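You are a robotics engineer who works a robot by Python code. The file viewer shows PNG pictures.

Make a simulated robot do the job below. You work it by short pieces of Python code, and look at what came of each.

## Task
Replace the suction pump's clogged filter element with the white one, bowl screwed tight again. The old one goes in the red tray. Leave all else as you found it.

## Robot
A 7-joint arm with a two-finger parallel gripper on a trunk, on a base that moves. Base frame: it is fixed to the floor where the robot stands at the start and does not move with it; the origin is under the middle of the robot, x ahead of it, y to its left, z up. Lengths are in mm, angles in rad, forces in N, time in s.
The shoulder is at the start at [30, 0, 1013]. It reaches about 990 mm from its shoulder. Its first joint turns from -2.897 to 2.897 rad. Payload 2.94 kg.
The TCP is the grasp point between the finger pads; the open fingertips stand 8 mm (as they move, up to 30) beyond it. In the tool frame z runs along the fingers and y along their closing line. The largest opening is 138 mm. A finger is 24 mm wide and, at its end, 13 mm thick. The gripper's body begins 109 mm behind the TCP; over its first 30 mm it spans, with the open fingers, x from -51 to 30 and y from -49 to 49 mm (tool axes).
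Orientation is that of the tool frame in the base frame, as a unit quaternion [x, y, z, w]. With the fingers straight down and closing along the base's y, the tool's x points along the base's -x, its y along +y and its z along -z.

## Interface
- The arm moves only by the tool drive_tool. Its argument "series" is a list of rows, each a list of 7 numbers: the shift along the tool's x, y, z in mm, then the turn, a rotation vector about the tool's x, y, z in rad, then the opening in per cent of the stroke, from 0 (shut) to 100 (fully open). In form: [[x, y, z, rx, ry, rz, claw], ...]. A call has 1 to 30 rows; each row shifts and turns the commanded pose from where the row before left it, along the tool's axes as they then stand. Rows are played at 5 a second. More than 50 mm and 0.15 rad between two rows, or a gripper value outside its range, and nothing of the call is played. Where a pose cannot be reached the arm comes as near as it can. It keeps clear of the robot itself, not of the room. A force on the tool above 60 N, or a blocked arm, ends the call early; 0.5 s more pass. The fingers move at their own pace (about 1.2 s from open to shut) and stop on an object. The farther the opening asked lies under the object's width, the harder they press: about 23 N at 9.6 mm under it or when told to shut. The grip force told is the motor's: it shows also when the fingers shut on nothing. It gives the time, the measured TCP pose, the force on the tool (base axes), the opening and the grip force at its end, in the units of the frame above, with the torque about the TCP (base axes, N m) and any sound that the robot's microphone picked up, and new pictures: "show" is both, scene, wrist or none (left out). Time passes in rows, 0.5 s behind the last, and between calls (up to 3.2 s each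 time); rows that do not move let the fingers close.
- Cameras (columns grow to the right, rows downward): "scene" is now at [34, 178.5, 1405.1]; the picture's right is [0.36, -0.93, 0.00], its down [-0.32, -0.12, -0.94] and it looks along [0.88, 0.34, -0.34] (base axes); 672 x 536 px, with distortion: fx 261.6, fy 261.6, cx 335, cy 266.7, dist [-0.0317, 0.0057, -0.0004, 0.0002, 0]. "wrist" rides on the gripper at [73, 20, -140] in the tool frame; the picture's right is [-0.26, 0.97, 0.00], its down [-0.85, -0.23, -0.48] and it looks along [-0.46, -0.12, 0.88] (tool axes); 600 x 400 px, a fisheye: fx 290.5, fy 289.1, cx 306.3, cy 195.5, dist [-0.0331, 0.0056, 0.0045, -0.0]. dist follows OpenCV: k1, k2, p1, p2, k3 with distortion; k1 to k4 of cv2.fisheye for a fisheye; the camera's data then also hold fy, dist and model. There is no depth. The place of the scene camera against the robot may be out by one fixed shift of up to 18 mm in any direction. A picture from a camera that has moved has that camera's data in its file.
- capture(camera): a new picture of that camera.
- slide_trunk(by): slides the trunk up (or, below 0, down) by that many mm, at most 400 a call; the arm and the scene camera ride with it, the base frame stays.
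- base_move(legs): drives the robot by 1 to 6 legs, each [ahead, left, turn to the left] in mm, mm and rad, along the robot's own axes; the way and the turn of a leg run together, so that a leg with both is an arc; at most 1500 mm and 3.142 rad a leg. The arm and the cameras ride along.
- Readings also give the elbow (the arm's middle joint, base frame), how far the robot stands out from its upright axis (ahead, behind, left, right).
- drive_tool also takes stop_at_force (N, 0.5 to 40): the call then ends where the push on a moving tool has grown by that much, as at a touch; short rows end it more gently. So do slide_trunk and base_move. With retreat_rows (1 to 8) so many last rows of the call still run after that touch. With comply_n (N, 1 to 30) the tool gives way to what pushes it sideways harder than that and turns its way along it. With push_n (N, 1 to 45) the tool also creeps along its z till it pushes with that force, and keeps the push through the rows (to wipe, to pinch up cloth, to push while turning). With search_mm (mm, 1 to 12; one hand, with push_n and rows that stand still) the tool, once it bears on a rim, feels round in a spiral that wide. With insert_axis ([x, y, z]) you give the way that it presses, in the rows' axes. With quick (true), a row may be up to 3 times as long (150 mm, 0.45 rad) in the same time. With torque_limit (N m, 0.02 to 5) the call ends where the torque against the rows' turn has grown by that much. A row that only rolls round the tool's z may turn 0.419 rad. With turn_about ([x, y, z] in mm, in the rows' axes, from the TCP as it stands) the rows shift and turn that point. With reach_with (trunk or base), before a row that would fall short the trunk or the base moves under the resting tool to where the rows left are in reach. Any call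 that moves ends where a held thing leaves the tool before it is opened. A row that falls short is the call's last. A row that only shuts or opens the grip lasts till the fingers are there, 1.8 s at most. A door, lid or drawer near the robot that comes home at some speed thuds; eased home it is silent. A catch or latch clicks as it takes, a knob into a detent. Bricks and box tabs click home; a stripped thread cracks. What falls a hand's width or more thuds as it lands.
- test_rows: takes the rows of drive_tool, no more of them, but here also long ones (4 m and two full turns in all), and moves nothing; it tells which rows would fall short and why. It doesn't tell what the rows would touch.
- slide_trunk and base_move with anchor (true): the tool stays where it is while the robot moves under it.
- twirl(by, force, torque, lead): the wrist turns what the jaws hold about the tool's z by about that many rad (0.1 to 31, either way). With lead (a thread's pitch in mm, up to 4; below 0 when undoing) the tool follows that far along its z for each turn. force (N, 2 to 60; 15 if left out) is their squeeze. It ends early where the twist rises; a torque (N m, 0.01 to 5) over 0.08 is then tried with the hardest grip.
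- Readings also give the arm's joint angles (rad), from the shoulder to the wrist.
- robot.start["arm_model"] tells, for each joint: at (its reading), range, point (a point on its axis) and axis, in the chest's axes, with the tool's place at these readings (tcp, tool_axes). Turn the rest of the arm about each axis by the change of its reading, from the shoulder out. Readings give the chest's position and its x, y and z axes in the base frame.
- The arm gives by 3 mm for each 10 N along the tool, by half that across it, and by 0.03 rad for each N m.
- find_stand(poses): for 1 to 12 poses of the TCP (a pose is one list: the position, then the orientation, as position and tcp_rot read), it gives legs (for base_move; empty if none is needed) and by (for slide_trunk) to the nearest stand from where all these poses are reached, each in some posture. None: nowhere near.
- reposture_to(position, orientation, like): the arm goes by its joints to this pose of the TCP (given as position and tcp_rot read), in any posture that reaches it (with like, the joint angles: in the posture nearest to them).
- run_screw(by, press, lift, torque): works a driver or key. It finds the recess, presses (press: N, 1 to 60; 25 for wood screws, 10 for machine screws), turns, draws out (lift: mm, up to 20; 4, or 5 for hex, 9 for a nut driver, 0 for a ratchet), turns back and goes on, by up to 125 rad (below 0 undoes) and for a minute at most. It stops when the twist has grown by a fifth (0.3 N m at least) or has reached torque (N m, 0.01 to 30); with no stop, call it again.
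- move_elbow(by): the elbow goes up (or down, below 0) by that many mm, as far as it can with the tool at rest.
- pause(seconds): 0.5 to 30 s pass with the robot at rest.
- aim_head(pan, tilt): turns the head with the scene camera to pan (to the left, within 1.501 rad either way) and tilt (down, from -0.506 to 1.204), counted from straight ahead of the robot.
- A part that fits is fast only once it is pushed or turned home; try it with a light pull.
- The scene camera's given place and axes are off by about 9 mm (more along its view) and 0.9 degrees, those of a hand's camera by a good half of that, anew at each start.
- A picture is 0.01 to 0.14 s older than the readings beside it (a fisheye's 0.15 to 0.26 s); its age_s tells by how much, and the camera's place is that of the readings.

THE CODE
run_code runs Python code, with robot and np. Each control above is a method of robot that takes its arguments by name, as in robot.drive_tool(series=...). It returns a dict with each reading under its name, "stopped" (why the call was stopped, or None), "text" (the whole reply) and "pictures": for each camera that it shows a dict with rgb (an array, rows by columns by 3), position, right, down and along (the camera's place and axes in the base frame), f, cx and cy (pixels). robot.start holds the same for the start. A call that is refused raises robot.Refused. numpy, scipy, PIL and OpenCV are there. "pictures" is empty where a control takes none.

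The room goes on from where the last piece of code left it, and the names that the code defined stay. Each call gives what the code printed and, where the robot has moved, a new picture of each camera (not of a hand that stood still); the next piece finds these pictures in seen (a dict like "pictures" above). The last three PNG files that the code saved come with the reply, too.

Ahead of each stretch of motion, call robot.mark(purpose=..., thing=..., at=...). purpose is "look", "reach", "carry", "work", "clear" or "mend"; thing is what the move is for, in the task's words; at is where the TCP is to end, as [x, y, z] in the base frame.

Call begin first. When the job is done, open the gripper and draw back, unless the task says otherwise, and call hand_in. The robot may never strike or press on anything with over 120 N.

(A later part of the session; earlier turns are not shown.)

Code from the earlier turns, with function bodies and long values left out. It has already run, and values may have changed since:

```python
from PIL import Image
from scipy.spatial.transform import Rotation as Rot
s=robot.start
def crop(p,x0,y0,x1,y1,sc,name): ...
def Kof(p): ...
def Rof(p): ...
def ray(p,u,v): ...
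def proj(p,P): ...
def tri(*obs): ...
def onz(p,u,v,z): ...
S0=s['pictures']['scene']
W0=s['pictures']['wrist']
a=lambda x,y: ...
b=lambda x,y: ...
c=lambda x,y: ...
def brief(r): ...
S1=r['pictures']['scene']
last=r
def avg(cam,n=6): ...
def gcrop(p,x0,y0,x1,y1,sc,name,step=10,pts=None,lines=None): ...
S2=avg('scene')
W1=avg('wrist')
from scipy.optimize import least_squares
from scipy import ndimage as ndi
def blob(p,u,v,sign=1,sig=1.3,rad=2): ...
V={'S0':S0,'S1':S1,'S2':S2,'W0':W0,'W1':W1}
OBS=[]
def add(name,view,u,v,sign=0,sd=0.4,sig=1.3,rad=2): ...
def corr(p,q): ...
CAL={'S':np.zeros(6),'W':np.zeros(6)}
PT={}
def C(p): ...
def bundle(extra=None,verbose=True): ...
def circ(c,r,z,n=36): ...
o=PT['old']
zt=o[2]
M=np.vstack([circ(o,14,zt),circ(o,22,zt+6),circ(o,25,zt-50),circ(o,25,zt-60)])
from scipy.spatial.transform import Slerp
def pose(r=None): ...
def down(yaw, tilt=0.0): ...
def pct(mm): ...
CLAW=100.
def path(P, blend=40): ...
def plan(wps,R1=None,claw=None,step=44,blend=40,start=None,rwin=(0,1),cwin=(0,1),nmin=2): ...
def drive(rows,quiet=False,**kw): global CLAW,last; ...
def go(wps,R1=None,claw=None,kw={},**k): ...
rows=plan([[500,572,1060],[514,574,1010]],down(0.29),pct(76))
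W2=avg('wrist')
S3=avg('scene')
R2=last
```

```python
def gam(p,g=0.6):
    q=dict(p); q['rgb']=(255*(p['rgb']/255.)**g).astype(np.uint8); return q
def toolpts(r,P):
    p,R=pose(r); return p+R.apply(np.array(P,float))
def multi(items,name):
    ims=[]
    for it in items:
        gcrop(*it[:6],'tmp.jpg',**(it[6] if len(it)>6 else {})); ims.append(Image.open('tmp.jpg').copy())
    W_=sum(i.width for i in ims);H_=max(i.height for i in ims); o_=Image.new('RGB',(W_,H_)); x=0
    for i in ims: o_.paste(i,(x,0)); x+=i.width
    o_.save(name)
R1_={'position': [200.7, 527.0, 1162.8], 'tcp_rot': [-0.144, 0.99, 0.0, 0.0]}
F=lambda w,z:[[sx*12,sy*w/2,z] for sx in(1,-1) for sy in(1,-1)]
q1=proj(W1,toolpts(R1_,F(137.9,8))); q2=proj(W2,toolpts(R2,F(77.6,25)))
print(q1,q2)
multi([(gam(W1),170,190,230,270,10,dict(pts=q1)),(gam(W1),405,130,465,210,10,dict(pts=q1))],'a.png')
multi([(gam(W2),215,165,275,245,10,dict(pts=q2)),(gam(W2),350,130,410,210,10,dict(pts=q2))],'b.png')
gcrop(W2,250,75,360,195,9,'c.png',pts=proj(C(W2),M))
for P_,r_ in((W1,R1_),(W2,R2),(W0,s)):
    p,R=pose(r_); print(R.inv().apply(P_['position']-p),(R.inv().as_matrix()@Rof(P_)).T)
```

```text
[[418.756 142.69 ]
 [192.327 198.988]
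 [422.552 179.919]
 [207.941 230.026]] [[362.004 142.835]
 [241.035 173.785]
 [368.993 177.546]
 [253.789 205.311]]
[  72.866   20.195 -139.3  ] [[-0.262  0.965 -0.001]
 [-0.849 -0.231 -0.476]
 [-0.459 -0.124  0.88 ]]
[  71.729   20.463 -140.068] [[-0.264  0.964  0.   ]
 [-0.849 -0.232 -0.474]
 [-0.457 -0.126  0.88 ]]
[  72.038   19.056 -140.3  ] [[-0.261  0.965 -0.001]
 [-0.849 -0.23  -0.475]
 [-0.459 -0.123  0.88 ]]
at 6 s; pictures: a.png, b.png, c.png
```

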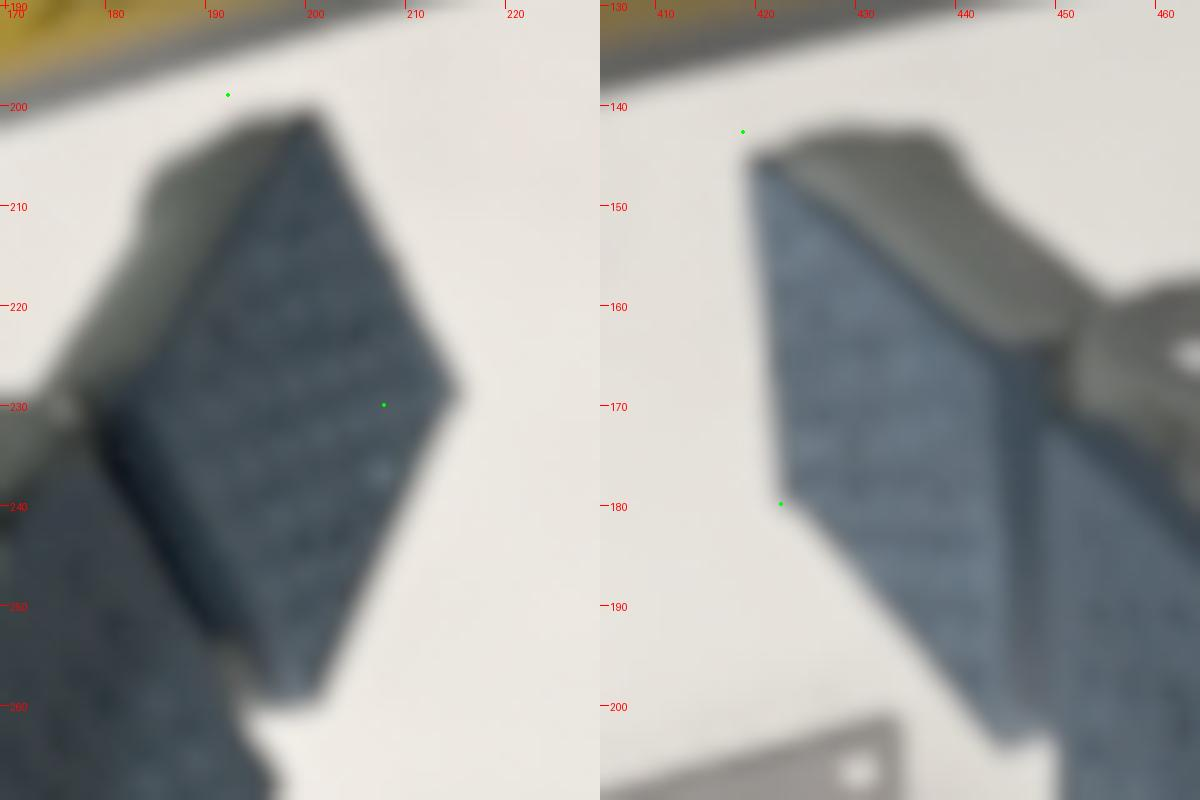

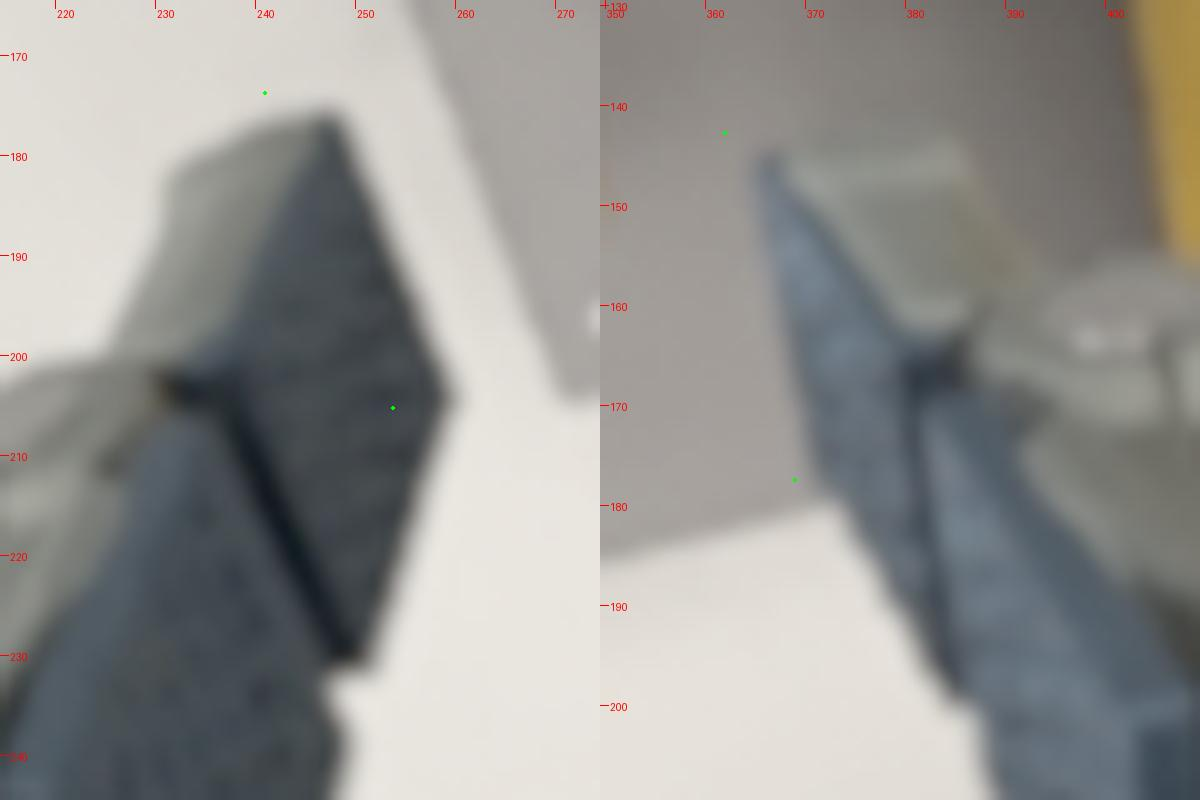

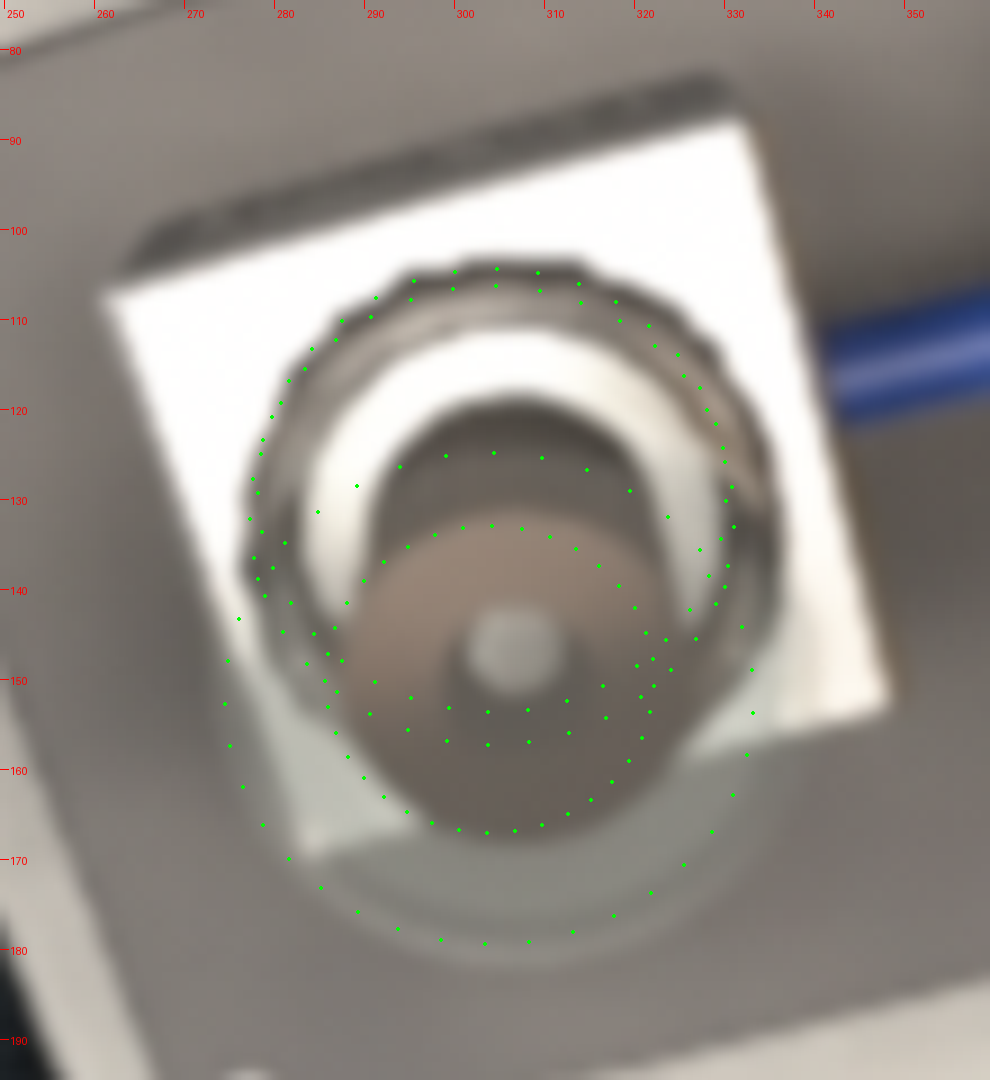

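```python
V['W2']=W2
add('FL','W2',488,42,1);add('FR','W2',239.5,92.7,1,sig=2);add('BR','W2',277,196.5,1,sig=2)
add('old','W2',306.7,149.9)
for n,l in {'HFL':[('S2',239,262),('W1',340,249),('W2',332.3,87.7)],'HFR':[('S2',266.5,262.5),('W1',304.5,257.5),('W2',260.8,107.2)],'HBR':[('S2',271,244.8),('S1',360,380.3),('W2',283,170.2)],'HBL':[('W1',346.3,274.5),('W2',348.8,153.3)]}.items():
    for x in l: add(n,*x,sd=0.7)
Rm=Rot.from_matrix(np.array([[-0.2623,0.965,-0.0005],[-0.849,-0.231,-0.475],[-0.4583,-0.1243,0.88]]).T).as_matrix()
TM=dict(W2);TM['position']=np.array([72.5,19.9,-139.9]);TM['right'],TM['down'],TM['along']=Rm.T
FO=[(137.9,[(419.2,144.3),(201.3,199.7),(422.8,179.3),(216.2,228.7)]),(77.6,[(365.3,144.3),(248.7,175.2),(371.8,177.7),(260.4,204.3)])]
def fing(q,y):
    cam=corr(TM,q); out=[]
    for i,(w,px) in enumerate(FO):
        P_=[[sx*y[0],sy*(w+y[1])/2,y[2+i]] for sx in(1,-1) for sy in(1,-1)]
        out.append(((proj(cam,P_)-px)/0.5).ravel())
    out.append([(y[2]-8)/1.,y[1]/1.5]); return np.concatenate(out)
def ffit(q):
    y=np.r_[11,0,8,[25]*(len(FO)-1)].astype(float)
    for _ in range(3):
        r0=fing(q,y);J=np.array([(fing(q,y+1e-3*e)-r0)/1e-3 for e in np.eye(len(y))]).T; y=y-np.linalg.lstsq(J,r0,rcond=None)[0]
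    return y
def extra(P,x):
    H=np.array([P[k] for k in('HFL','HFR','HBR','HBL')])
    return np.r_[fing(x[6:12],ffit(x[6:12])),(H[:,2]-H[:,2].mean())/0.2,(H.mean(0)-P['old'])[:2]/0.3]
bundle(extra); y=ffit(CAL['W']);print(y,fing(CAL['W'],y))
o=PT['old'];zt=o[2];zh=PT['HFL'][2]
M=np.vstack([circ(o,15,zt),circ(o,24,zt+6),circ(o,27,zh),circ(o,27,zh+14)])
gcrop(W2,250,75,360,195,9,'c.png',pts=proj(C(W2),M))
gcrop(S3,210,200,280,280,12,'a.png',pts=proj(C(S3),np.vstack([M,toolpts(R2,F(77.6,y[3]))])))
gcrop(W1,295,235,355,305,12,'b.png',pts=proj(C(W1),M))
```

```text
FL W2 (488, 42) -> (486.71, 42.57)
FR W2 (239.5, 92.7) -> (240.0, 92.86)
BR W2 (277, 196.5) -> (277.06, 196.17)
cost 35.90181495487495 S [-0.332  4.166  2.512 -0.016 -0.009  0.006] W [-4.766 -2.146 -6.861 -0.011  0.009  0.007] [0.27  0.544 1.298 0.002 0.001 0.001]
BR [602.8 541.3 852.3] [0.9 0.5 1.7]
FL [395.5 778.6 852.4] [0.7 0.7 1.7]
FR [479.4 503.5 852.3] [0.7 0.4 1.7]
HBL [531.5 615.2 892.5] [1.  0.6 2. ]
HBR [551.1 551.5 892.5] [1.  0.6 2. ]
HFL [467.6 596.  892.4] [0.8 0.6 2. ]
HFR [487.1 531.2 892.4] [0.9 0.6 2. ]
TFL [171.8 999.1 850. ] [ 2.  12.7  9.5]
blue [608.4  46.6 904.5] [2.7 1.8 2.7]
old [509.2 573.4 949. ] [0.7 0.3 1.8]
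white [542.1  26.3 904.5] [2.4 1.8 2.7]
 big ('FL', 'S1', np.float64(256.77), np.float64(388.06), 0.4) [-0.905 -0.057]
 big ('HFL', 'W1', 340, 249, 0.7) [-0.036  1.559]
[11.859  0.199  7.981 26.396] [ 0.639 -0.023 -0.377 -0.965  0.269 -0.284 -0.538  0.064 -0.222  1.448  0.045 -0.807 -0.64  -0.404  0.437  0.527 -0.019  0.133]
at 6 s; pictures: c.png, a.png, b.png
```

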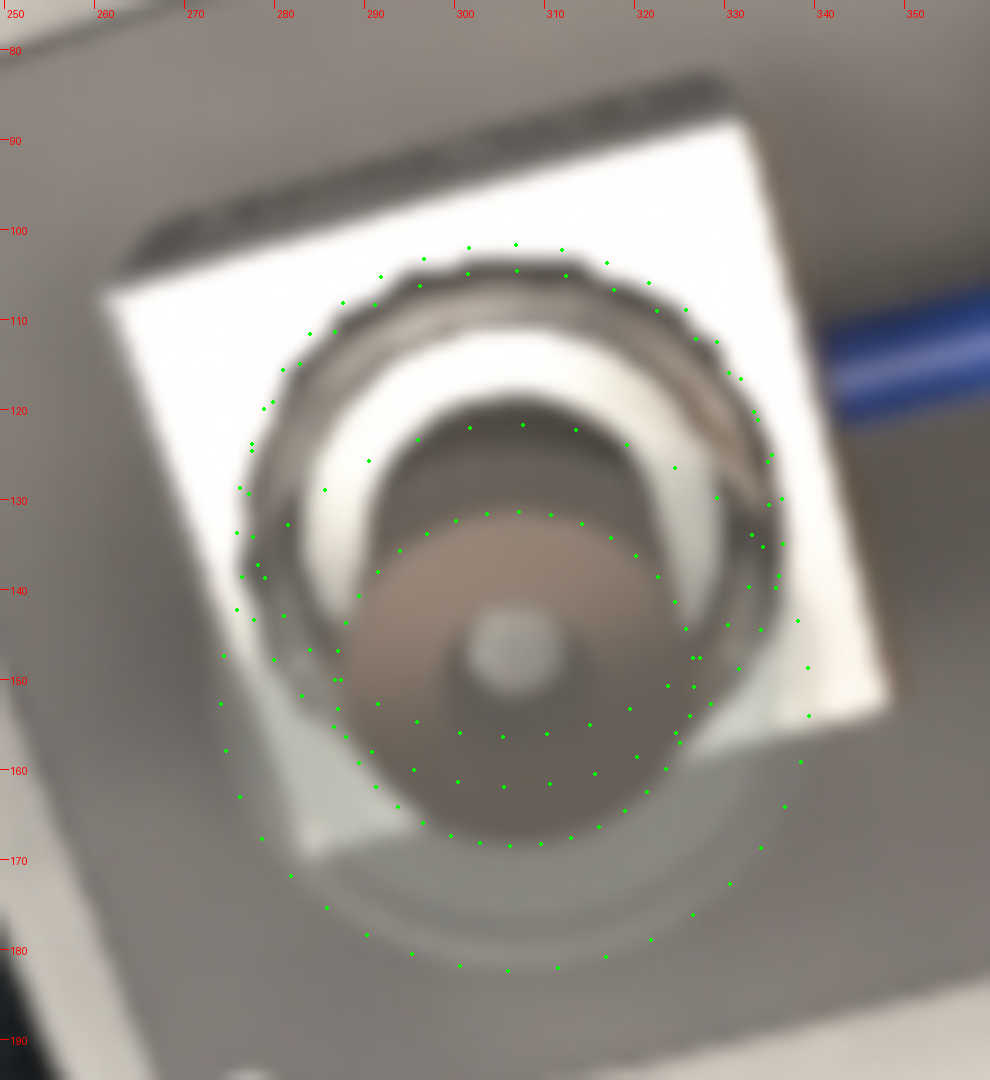

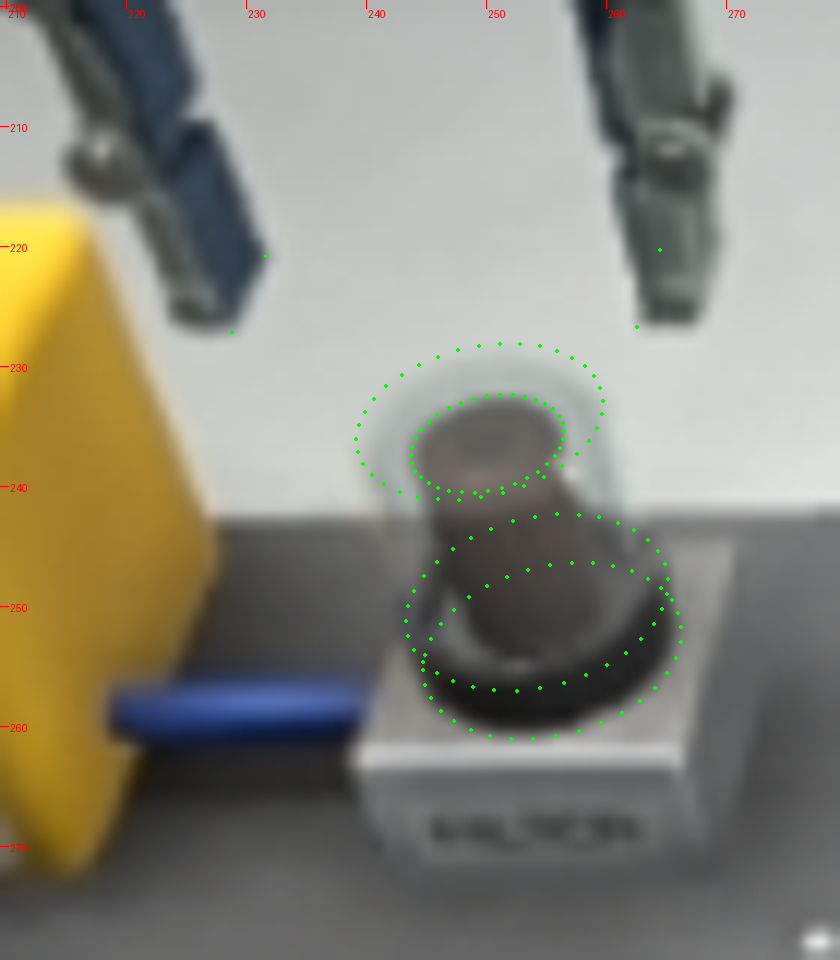

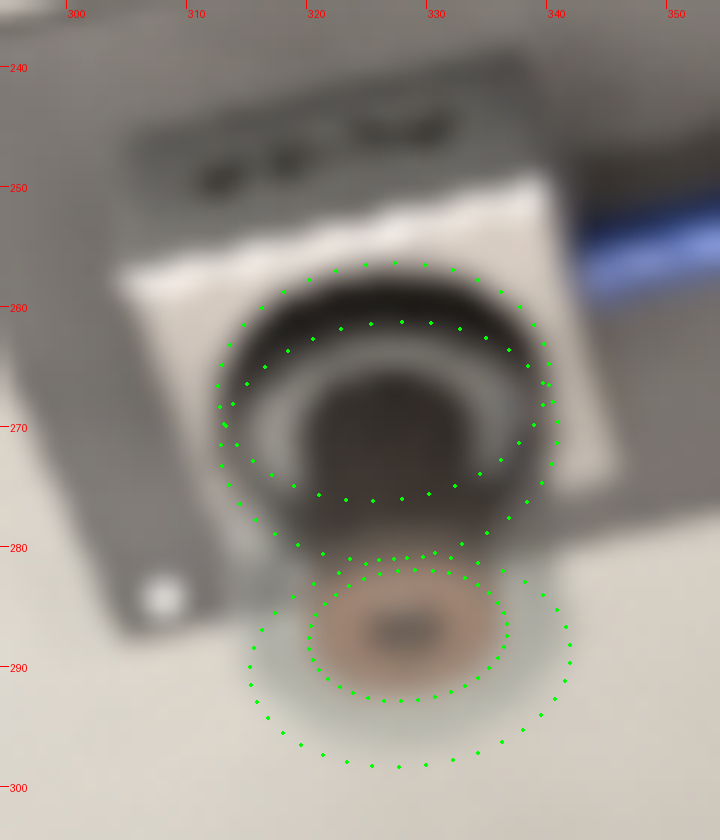

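```python
def campose(W):
    R=Rot.from_matrix(Rof(W)@Rm.T); return W['position']-R.apply(TM['position']),R
def est(W=None):
    W=W or robot.capture(camera='wrist')['pictures']['wrist']
    p1,Ra=campose(W);p2,Rb=pose(); return (p1+p2)/2,Rot.concatenate([Ra,Rb]).mean()
print(campose(W2)[0],campose(W2)[1].as_quat(),pose()[0])
AX=PT['old'][:2].copy()
robot.mark(purpose='reach',thing="filter bowl",at=[*AX,942])
rows=plan([[*AX,985],[*AX,942]],down(0.29),pct(62),step=25,start=est(W2))
rows+= [[0,0,0,0,0,0,0]]
drive(rows)
W3=avg('wrist');R3=last; print(campose(W3)[0])
gcrop(W3,220,110,400,290,5.5,'a.png',pts=proj(C(W3),M))
```

```text
[ 514.378  575.794 1009.313] [-0.145  0.989 -0.001  0.001] [ 513.9  575.3 1009.2]
{'stopped': None, 'clock': 8.8, 'position': [508.5, 573.2, 942.9], 'tcp_rot': [-0.145, 0.989, 0.002, -0.002], 'ft_force': [0.5, 2.3, 0.0], 'wrist_torque': [0.0, 0.0, 0.01], 'opening': 51.6, 'grasp_force': 22.3, 'joint angles': [-0.401, 0.644, 0.375, 1.257, -0.225, 1.279, 0.77], 'elbow': [334.5, 275.6, 1282.3], "joints allow a turn about the tool's z of": [2.443, -4.189], 'trunk travel left (down, up)': [-234.0, 220.0], 'robot x, y, heading': [127.9, 100.0, 0.292], 'chest position': [128.4, 101.4, 1013.2], 'head pan, tilt': [0.0, 0.798]}
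[508.905 571.652 943.215]
at 9 s; pictures: scene, wrist, a.png
```

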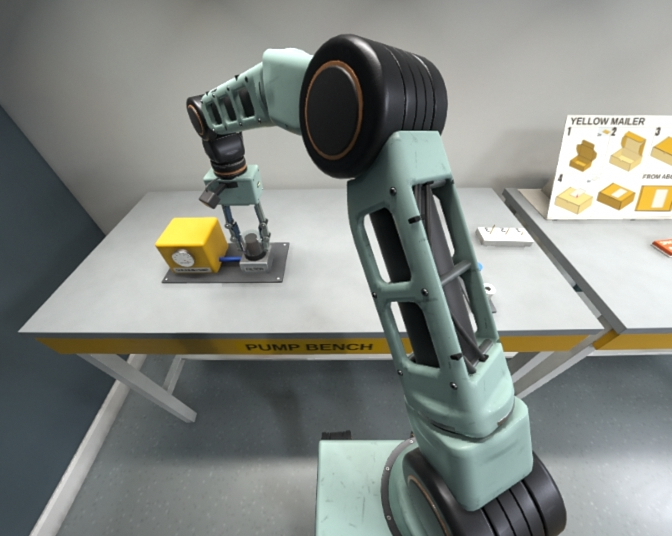

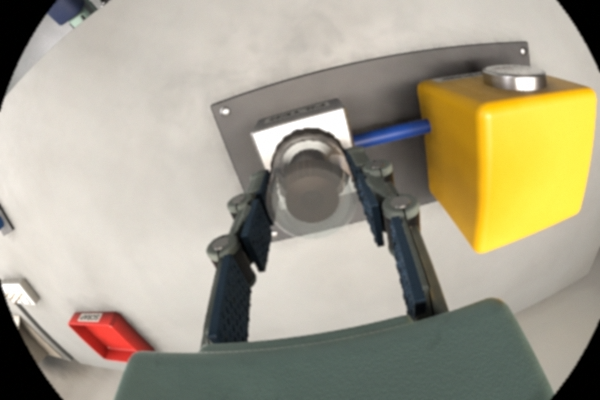

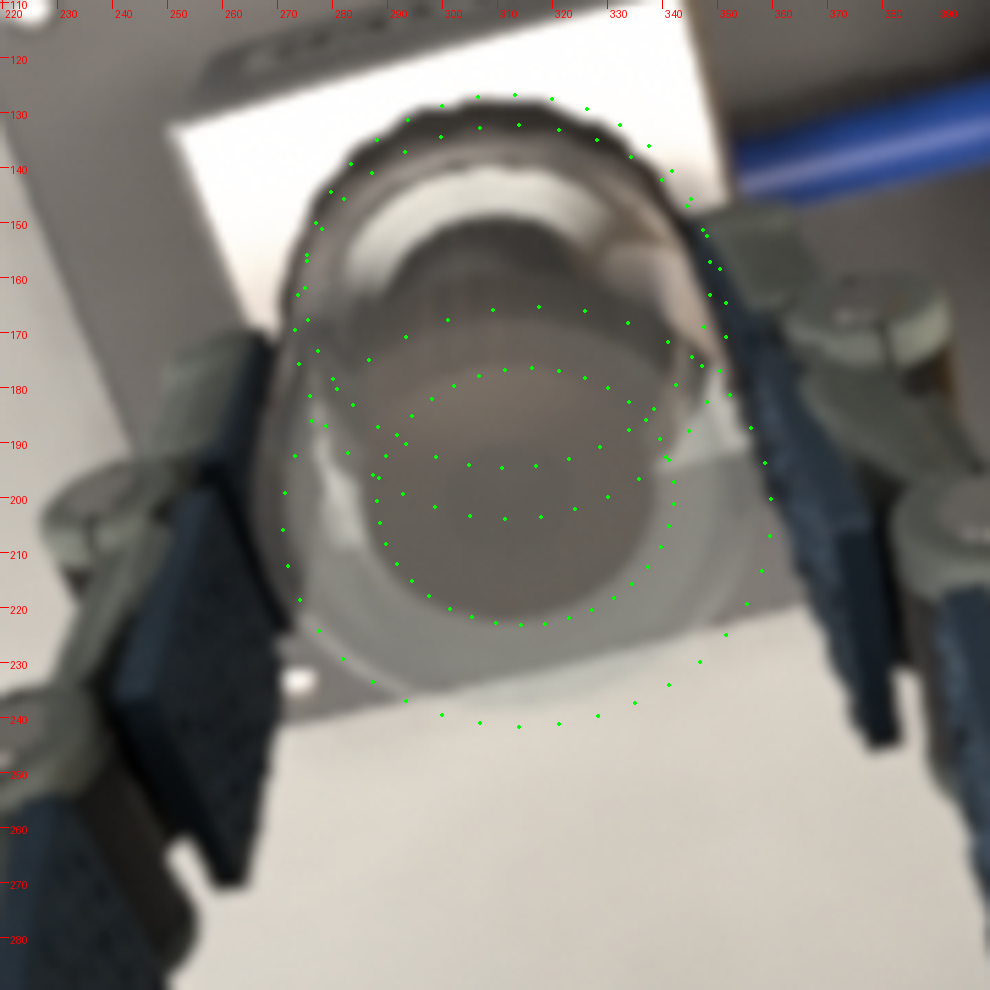

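```python
robot.mark(purpose='work',thing="filter bowl (unscrew)",at=[*AX,948])
last=robot.twirl(by=-20,force=23,torque=2.0,lead=-2.5); print(last['text'])
W4=avg('wrist');S4=avg('scene');R4=last
gcrop(W4,220,110,400,290,5.5,'a.png')
gcrop(S4,210,190,290,280,11,'b.png')
```

```text
clock: 33.5
position: [508.0, 574.5, 951.6]
tcp_rot: [0.878, 0.478, 0.004, 0.002]
ft_force: [-0.3, 0.5, -0.5]
wrist_torque: [-0.03, 0.0, -0.01]
opening: 51.6
grasp_force: 23.0
joint angles: [-0.136, 0.766, 0.901, 1.246, -0.595, 1.389, -2.855]
elbow: [387.7, 247.4, 1259.8]
trunk travel left (down, up): [-234.0, 220.0]
robot x, y, heading: [127.9, 99.9, 0.292]
stands out: [587.0, 283.0, 400.0, 283.0]
chest position: [128.4, 101.2, 1013.2]
chest axes: [[0.9583, 0.2857, 0.0], [-0.2857, 0.9583, 0.0], [0.0, 0.0, 1.0]]
head pan, tilt: [0.0, 0.798]
fingers rolled: -13.265
strokes: 5
stopped: it has come off its thread and is still held
at 33 s; pictures: scene, wrist, a.png, b.png
```

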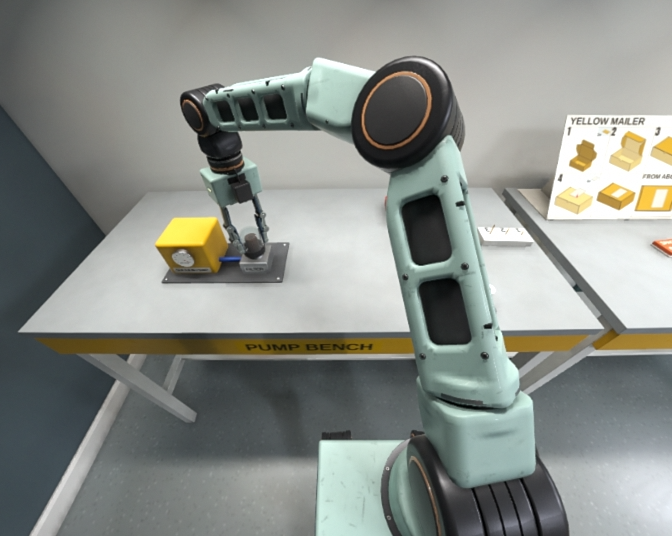

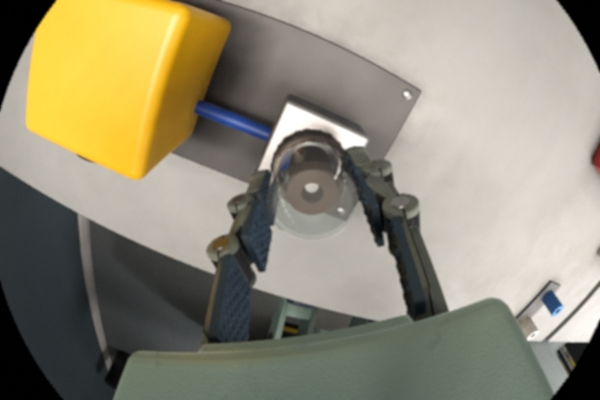

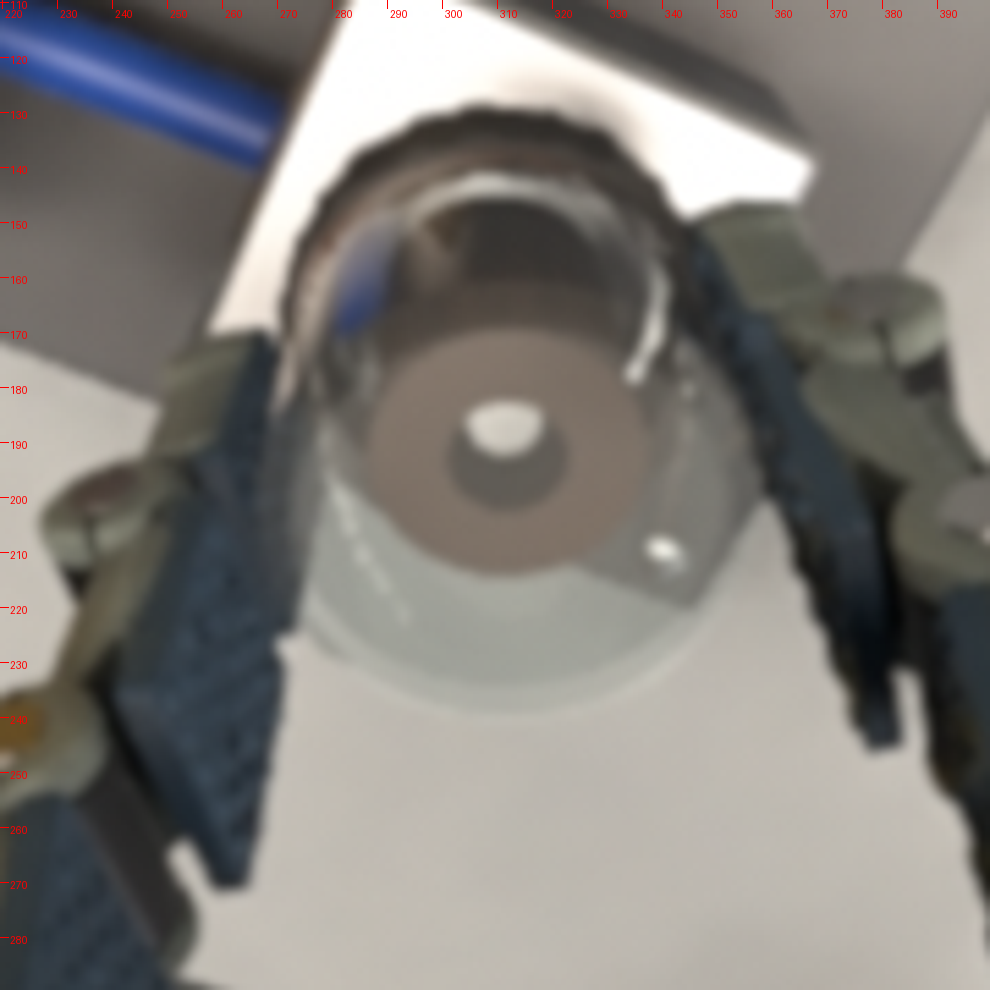

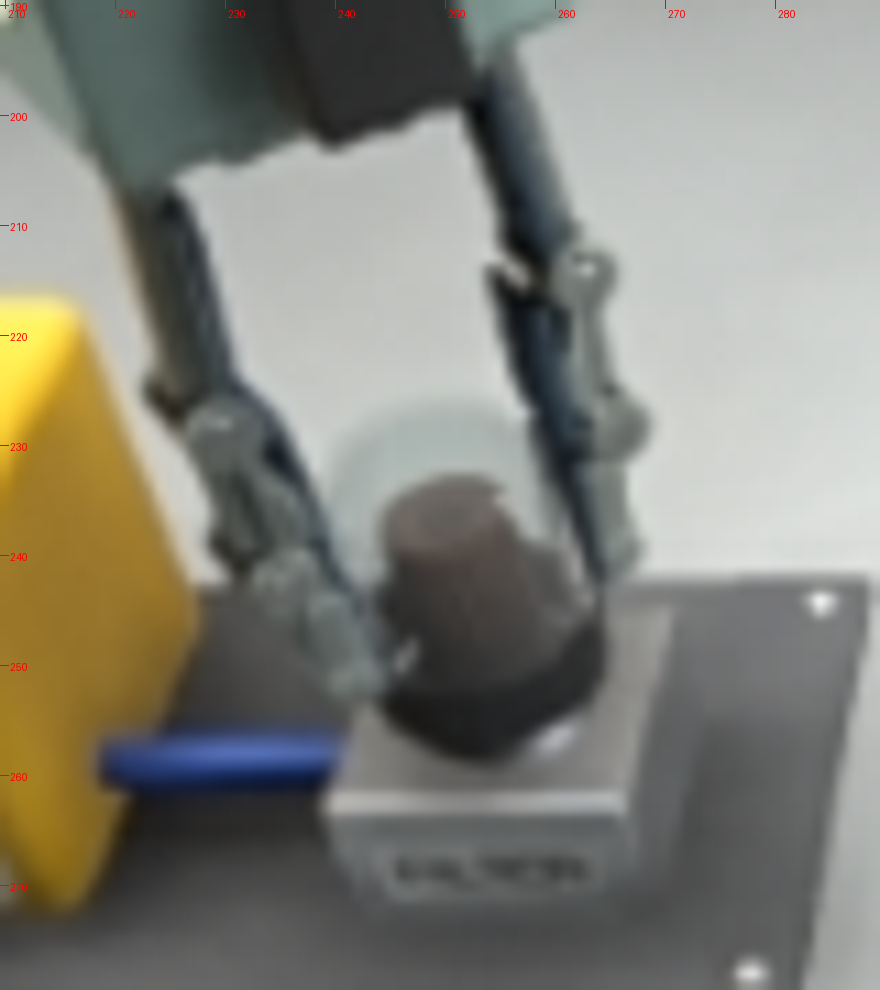

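```python
V['W3']=W3;V['W4']=W4
add('FL','W3',522.5,51,1,sig=2);add('FR','W3',225,111.5,1,sig=2.5);add('BR','W3',273.5,233,1,sig=2)
add('old','W3',312,199,sd=0.8);add('HFR','W3',249.7,132.6,sd=.7)
add('BR','W4',407,95.5,1,sig=2.5);add('FR','W4',340.3,209.7,sd=.8);add('old','W4',311.8,192.6);add('HBR','W4',368,138.7,sd=.7)
VD={}
def C(p):
    q=CAL['W' if p['model']=='fisheye' else 'S'].copy()
    for k,v in V.items():
        if v is p and k in VD: q=q+VD[k]
    return corr(p,q)
def bundle(extra=None):
    names=sorted({o[0] for o in OBS}); vs=sorted(V); n0=12+3*len(names)
    x0=np.r_[CAL['S'],CAL['W'],np.concatenate([PT[n] if n in PT else tri(*[(C(V[o[1]]),o[2],o[3]) for o in OBS if o[0]==n])[0] for n in names]),np.concatenate([VD.get(k,np.zeros(6)) for k in vs])]
    ob=sorted(OBS,key=lambda o:vs.index(o[1]))
    G={k:([o[0] for o in ob if o[1]==k],np.array([o[2:] for o in ob if o[1]==k],float)) for k in vs}
    def f(x):
        P={n:x[12+3*i:15+3*i] for i,n in enumerate(names)}; D=x[n0:].reshape(-1,6); res=[]
        for i,k in enumerate(vs):
            ns,A=G[k]; res.append(((proj(corr(V[k],(x[:6] if k[0]=='S' else x[6:12])+D[i]),[P[n] for n in ns])-A[:,:2])/A[:,2:]).ravel())
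        res+=[x[:3]/[5,5,8],x[3:6]/0.01,x[6:9]/[3,3,4],x[9:12]/0.006,(D/[.5,.5,.5,.0015,.0015,.0015]).ravel()]
        res.append(np.array([P['FL'][2]-P['FR'][2],P['FR'][2]-P['BR'][2]])/0.2)
        res.append(np.array([P['white'][2]-P['blue'][2]])/0.5)
        if extra: res.append(extra(P,x))
        return np.concatenate(res)
    o=least_squares(f,x0,x_scale='jac'); x=o.x; sd=np.sqrt(np.diag(np.linalg.inv(o.jac.T@o.jac)))
    CAL['S']=x[:6];CAL['W']=x[6:12]
    for i,k in enumerate(vs): VD[k]=x[n0+6*i:n0+6*i+6]
    print('cost',o.cost,'S',x[:6],'W',x[6:12],sd[6:12])
    for i,n in enumerate(names): PT[n]=x[12+3*i:15+3*i]; print(n,PT[n].round(1),sd[12+3*i:15+3*i].round(1))
    for k,b_ in enumerate(ob):
        e=o.fun[2*k:2*k+2]
        if np.abs(e).max()>2: print(' big',b_,e*b_[4])
bundle(extra); print(ffit(CAL['W']))
multi([(S2,375,185,450,235,8),(S0,380,305,445,355,8)],'a.png')
gcrop(W2,70,270,180,345,9,'b.png')
```

```text
FL W3 (522.5, 51) -> (522.11, 50.87)
FR W3 (225, 111.5) -> (225.04, 111.14)
BR W3 (273.5, 233) -> (273.62, 233.36)
BR W4 (407, 95.5) -> (406.36, 94.03)
cost 29.1642488025124 S [-1.307  6.293 -1.799 -0.012 -0.008  0.005] W [-4.179 -1.477 -7.816 -0.007  0.006  0.007] [0.374 0.562 1.146 0.002 0.002 0.001]
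BR [600.  539.9 854.2] [0.6 0.5 1.4]
FL [393.7 777.  854.2] [0.6 0.8 1.4]
FR [477.  502.2 854.2] [0.5 0.5 1.4]
HBL [529.8 614.  893.6] [0.8 0.7 1.5]
HBR [548.9 550.4 893.6] [0.6 0.6 1.5]
HFL [466.  595.  893.6] [0.7 0.6 1.5]
HFR [485.3 530.  893.6] [0.6 0.5 1.5]
TFL [ 171.7 1005.2  845.4] [ 2.2 13.4 10.2]
blue [608.   44.7 903.8] [3.1 2.4 3. ]
old [507.5 572.4 949.5] [0.4 0.4 1.2]
white [541.5  24.3 903.7] [2.7 2.4 3. ]
[11.922  0.996  8.193 27.141]
at 33 s; pictures: a.png, b.png
```

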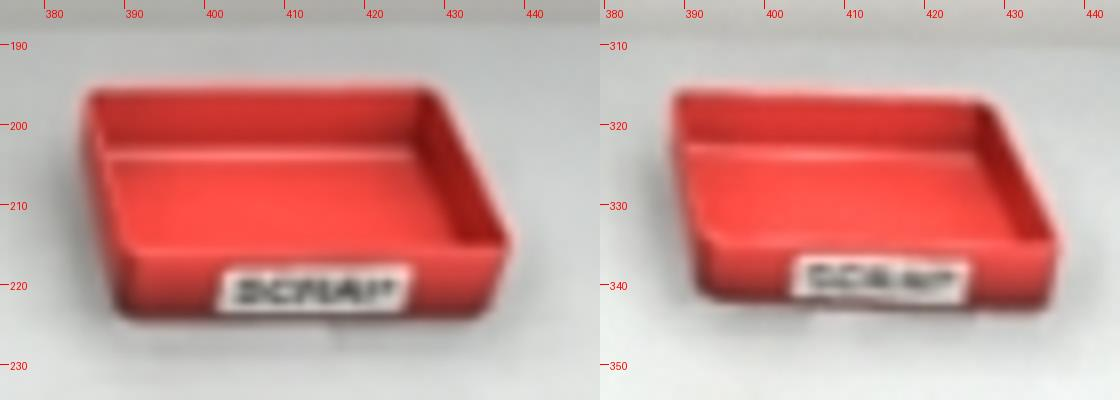

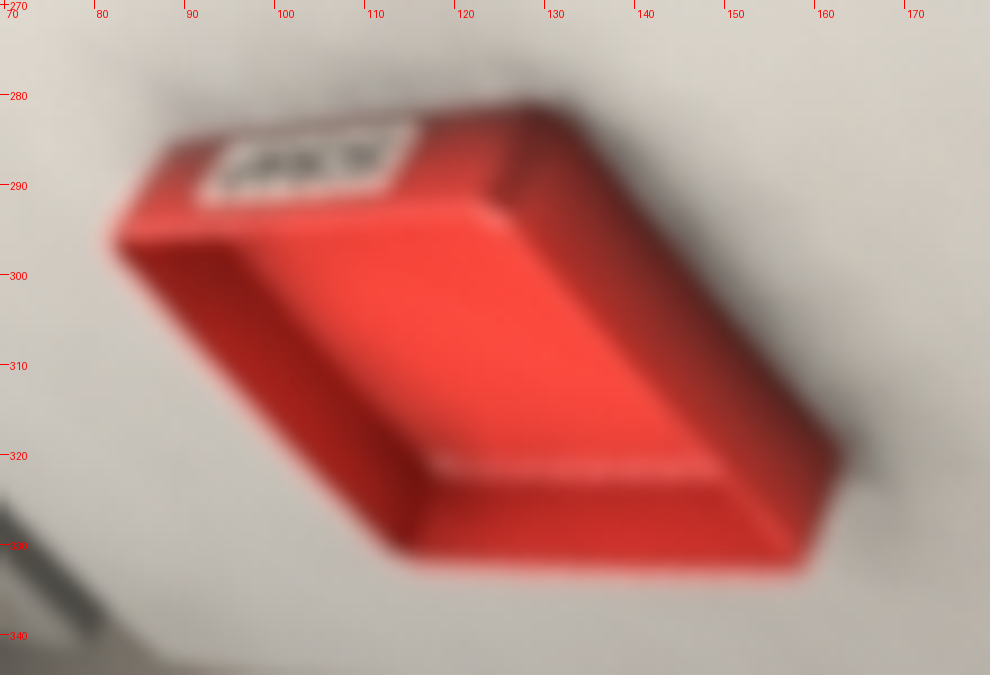

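```python
TR=[tri((C(S2),*a_),(C(W2),*b_)) for a_,b_ in [((390.5,216),(124,292)),((439,215.3),(81,296)),((429,195.3),(113.5,332.3)),((384.7,195.7),(159.5,333.3))]]
print(TR); TRAY=np.mean([t[0] for t in TR],0);print(TRAY)
AX=np.array([507.9,572.9])
st=est(W4); print(st[0])
BOWL=np.array([555,425.])
rows=plan([[*st[0][:2],1040],[*BOWL,1020],[*BOWL,908]],down(2.5),0,step=30,blend=[28,70],start=st,rwin=(0.17,0.95))
print(len(rows),robot.test_rows(series=rows)['text'])
robot.mark(purpose='carry',thing="filter bowl",at=[*BOWL,897])
drive(rows)
if not last['stopped']:
    drive([[0,0,3,0,0,0,0]]*2+[[0,0,1.5,0,0,0,0]]*9,stop_at_force=2.5)
print(last['text'])
```

```text
[(array([778.4, 267. , 882.7]), [0.7, 0.7]), (array([824.9, 125.7, 881.8]), [0.8, 0.8]), (array([933.1, 160.4, 883.1]), [0.3, 0.3]), (array([886.3, 301.9, 884.9]), [0.7, 0.7])]
[855.675 213.75  883.125]
[507.273 573.486 951.655]
18 every row is in reach
{'stopped': None, 'clock': 37.4, 'position': [556.9, 425.7, 909.4], 'tcp_rot': [0.949, -0.314, -0.001, 0.001], 'ft_force': [0.6, 1.5, -0.5], 'wrist_torque': [0.01, -0.03, -0.01], 'opening': 51.6, 'grasp_force': 22.7, 'joint angles': [0.052, 0.51, 0.585, 1.634, -0.309, 1.093, -1.595], 'elbow': [349.4, 174.8, 1311.0], "joints allow a turn about the tool's z of": [5.585, -1.92], 'trunk travel left (down, up)': [-234.0, 220.0], 'robot x, y, heading': [127.9, 99.9, 0.292], 'chest position': [128.4, 101.1, 1013.2], 'head pan, tilt': [0.0, 0.798]}
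{'stopped': "stopped in row 8: the force on the tool changed by as much as was asked; the commanded pose now lies on the row's line, as far along as the tool got", 'clock': 39.5, 'position': [556.4, 425.3, 895.8], 'tcp_rot': [0.95, -0.313, -0.001, 0.001], 'ft_force': [-1.1, 0.8, 0.3], 'wrist_torque': [-0.02, 0.01, 0.01], 'opening': 51.6, 'grasp_force': 22.9, 'joint angles': [0.049, 0.524, 0.578, 1.651, -0.318, 1.065, -1.588], 'elbow': [351.0, 175.2, 1313.2], "joints allow a turn about the tool's z of": [5.585, -1.92], 'trunk travel left (down, up)': [-234.0, 220.0], 'robot x, y, heading': [127.9, 99.9, 0.292], 'chest position': [128.4, 101.1, 1013.2], 'head pan, tilt': [0.0, 0.798], 'stopped in row 8': "the force on the tool changed by as much as was asked; the commanded pose now lies on the row's line, as far along as the tool got"}
clock: 39.5
position: [556.4, 425.3, 895.8]
tcp_rot: [0.95, -0.313, -0.001, 0.001]
ft_force: [-1.1, 0.8, 0.3]
wrist_torque: [-0.02, 0.01, 0.01]
opening: 51.6
grasp_force: 22.9
joint angles: [0.049, 0.524, 0.578, 1.651, -0.318, 1.065, -1.588]
elbow: [351.0, 175.2, 1313.2]
joints allow a turn about the tool's z of: [5.585, -1.92]
trunk travel left (down, up): [-234.0, 220.0]
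robot x, y, heading: [127.9, 99.9, 0.292]
stands out: [558.0, 283.0, 283.0, 283.0]
chest position: [128.4, 101.1, 1013.2]
chest axes: [[0.9583, 0.2857, 0.0], [-0.2857, 0.9583, 0.0], [0.0, 0.0, 1.0]]
head pan, tilt: [0.0, 0.798]
stopped in row 8: the force on the tool changed by as much as was asked; the commanded pose now lies on the row's line, as far along as the tool got
at 40 s; pictures: scene, wrist
```

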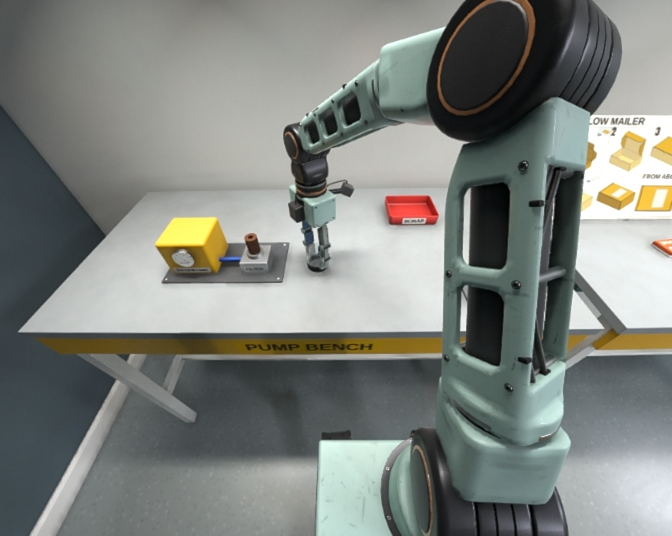

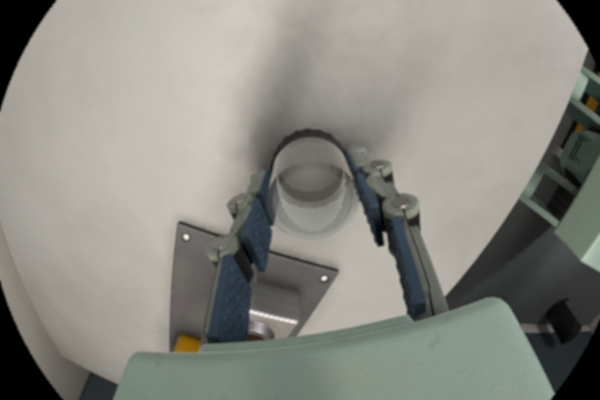

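```python
W5=avg('wrist');S5=avg('scene');R5=last; BP=est(W5); print(BP[0],campose(W5)[0])
gcrop(S5,225,215,345,290,9,'a.png')
multi([(W4,250,110,370,260,5),(W5,250,110,370,260,5)],'b.png')
def longrows(seq,start=None):
    p,R=start or pose(); out=[]
    for q,Rn in seq:
        q=np.array(q,float); out.append([float(x) for x in [*R.inv().apply(q-p),*(R.inv()*Rn).as_rotvec(),0]]); p,R=q,Rn
    return out
for tilt in(0,0.1,0.18):
    print(tilt,robot.test_rows(series=longrows([([556,425,990],down(2.5)),([*AX,1010],down(0.9,tilt)),([*AX,945],down(0.9,tilt)),([*AX,1010],down(0.9,tilt)),([850,212,960],down(0.29,tilt)),([850,212,895],down(0.29,tilt))]))['text'])
```

```text
[555.915 425.051 896.684] [555.43  424.801 897.567]
0 would fall short: row 5, 6 (row 5: the arm is stretched; short by 38.0 mm and 0.052 rad; another posture of the arm reaches the last pose; with reach_with the robot looks for a place from which the rows are in reach)
0.1 every row is in reach
0.18 every row is in reach
at 40 s; pictures: scene, wrist, a.png, b.png
```

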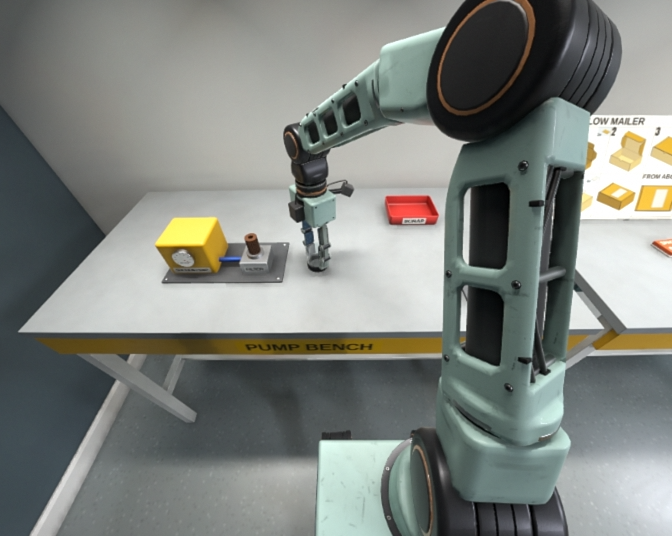

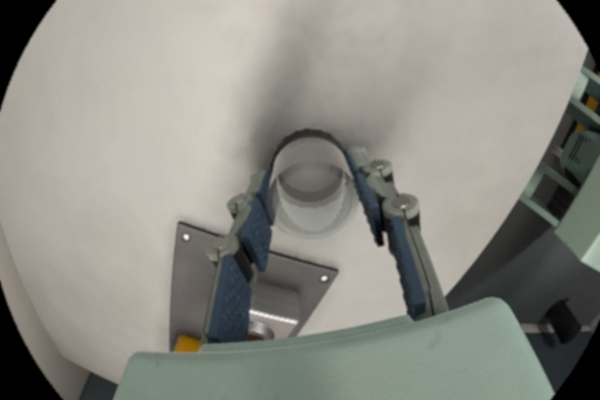

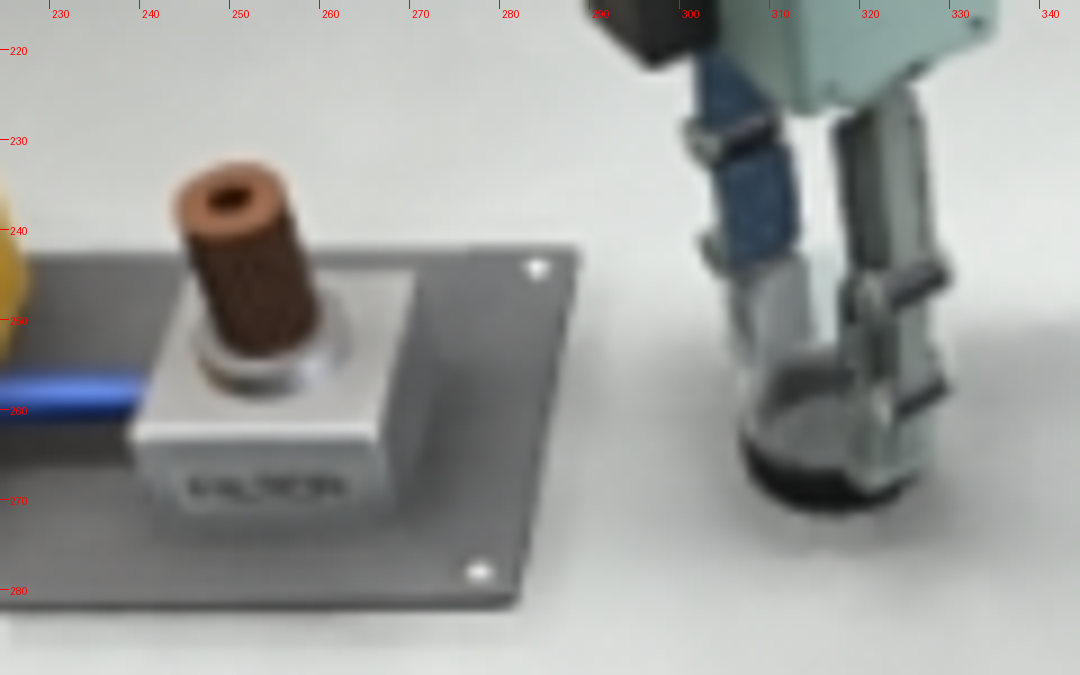

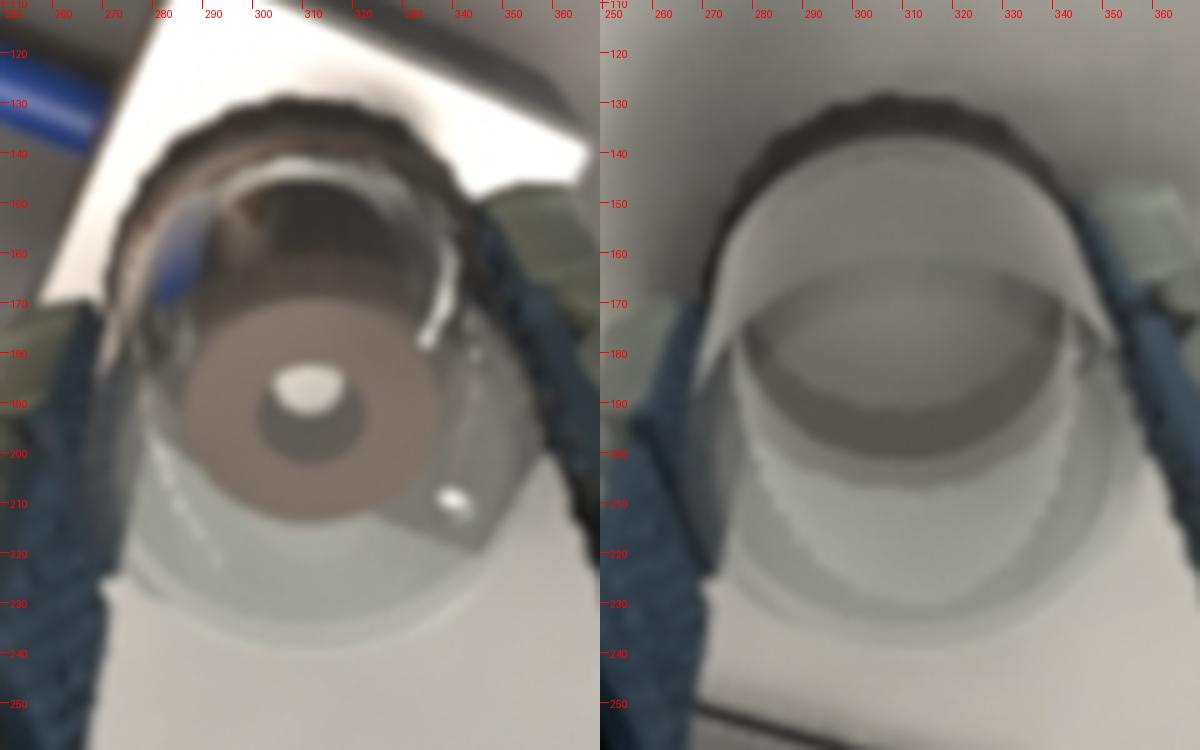

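```python
robot.mark(purpose='clear',thing="filter bowl",at=[*BP[0][:2],960])
drive([[0,0,0,0,0,0,pct(66)]],quiet=True)
W6=avg('wrist');R6=last; st=est(W6); print(st[0],last['opening'])
Rg=down(0.6,0.15); G=np.array([*AX,934])-Rg.apply([0,0,15])
robot.mark(purpose='reach',thing="old filter element",at=G.round(1).tolist())
go([[*st[0][:2],1000],[*G[:2],1022],G],Rg,pct(52),step=34,blend=[55,40],start=st,rwin=(0.1,0.85),cwin=(0.3,0.8))
W7=avg('wrist');R7=last; print(G,est(W7)[0])
o=np.r_[AX,949.5];M=np.vstack([circ(o,15,949.5),circ(o,15,902),circ(o,20,902)])
gcrop(W7,220,110,400,290,5.5,'a.png',pts=proj(C(W7),M))
multi([(W5,250,110,370,260,5),(W6,250,110,370,260,5)],'b.png')
```

```text
[555.916 425.04  896.679] 65.5
{'stopped': None, 'clock': 44.6, 'position': [507.1, 571.7, 949.4], 'tcp_rot': [-0.294, 0.953, 0.021, 0.074], 'ft_force': [0.4, -0.6, -0.2], 'wrist_torque': [0.04, -0.03, 0.0], 'opening': 53.4, 'grasp_force': 0.1, 'joint angles': [-0.469, 0.51, 0.271, 1.447, -0.22, 1.068, 0.483], 'elbow': [295.8, 256.0, 1312.8], "joints allow a turn about the tool's z of": [3.316, -3.84], 'trunk travel left (down, up)': [-234.0, 220.0], 'robot x, y, heading': [127.9, 99.9, 0.292], 'chest position': [128.4, 101.1, 1013.2], 'head pan, tilt': [0.0, 0.798]}
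[506.05  571.634 948.832] [507.087 570.708 949.401]
at 45 s; pictures: scene, wrist, a.png, b.png
```

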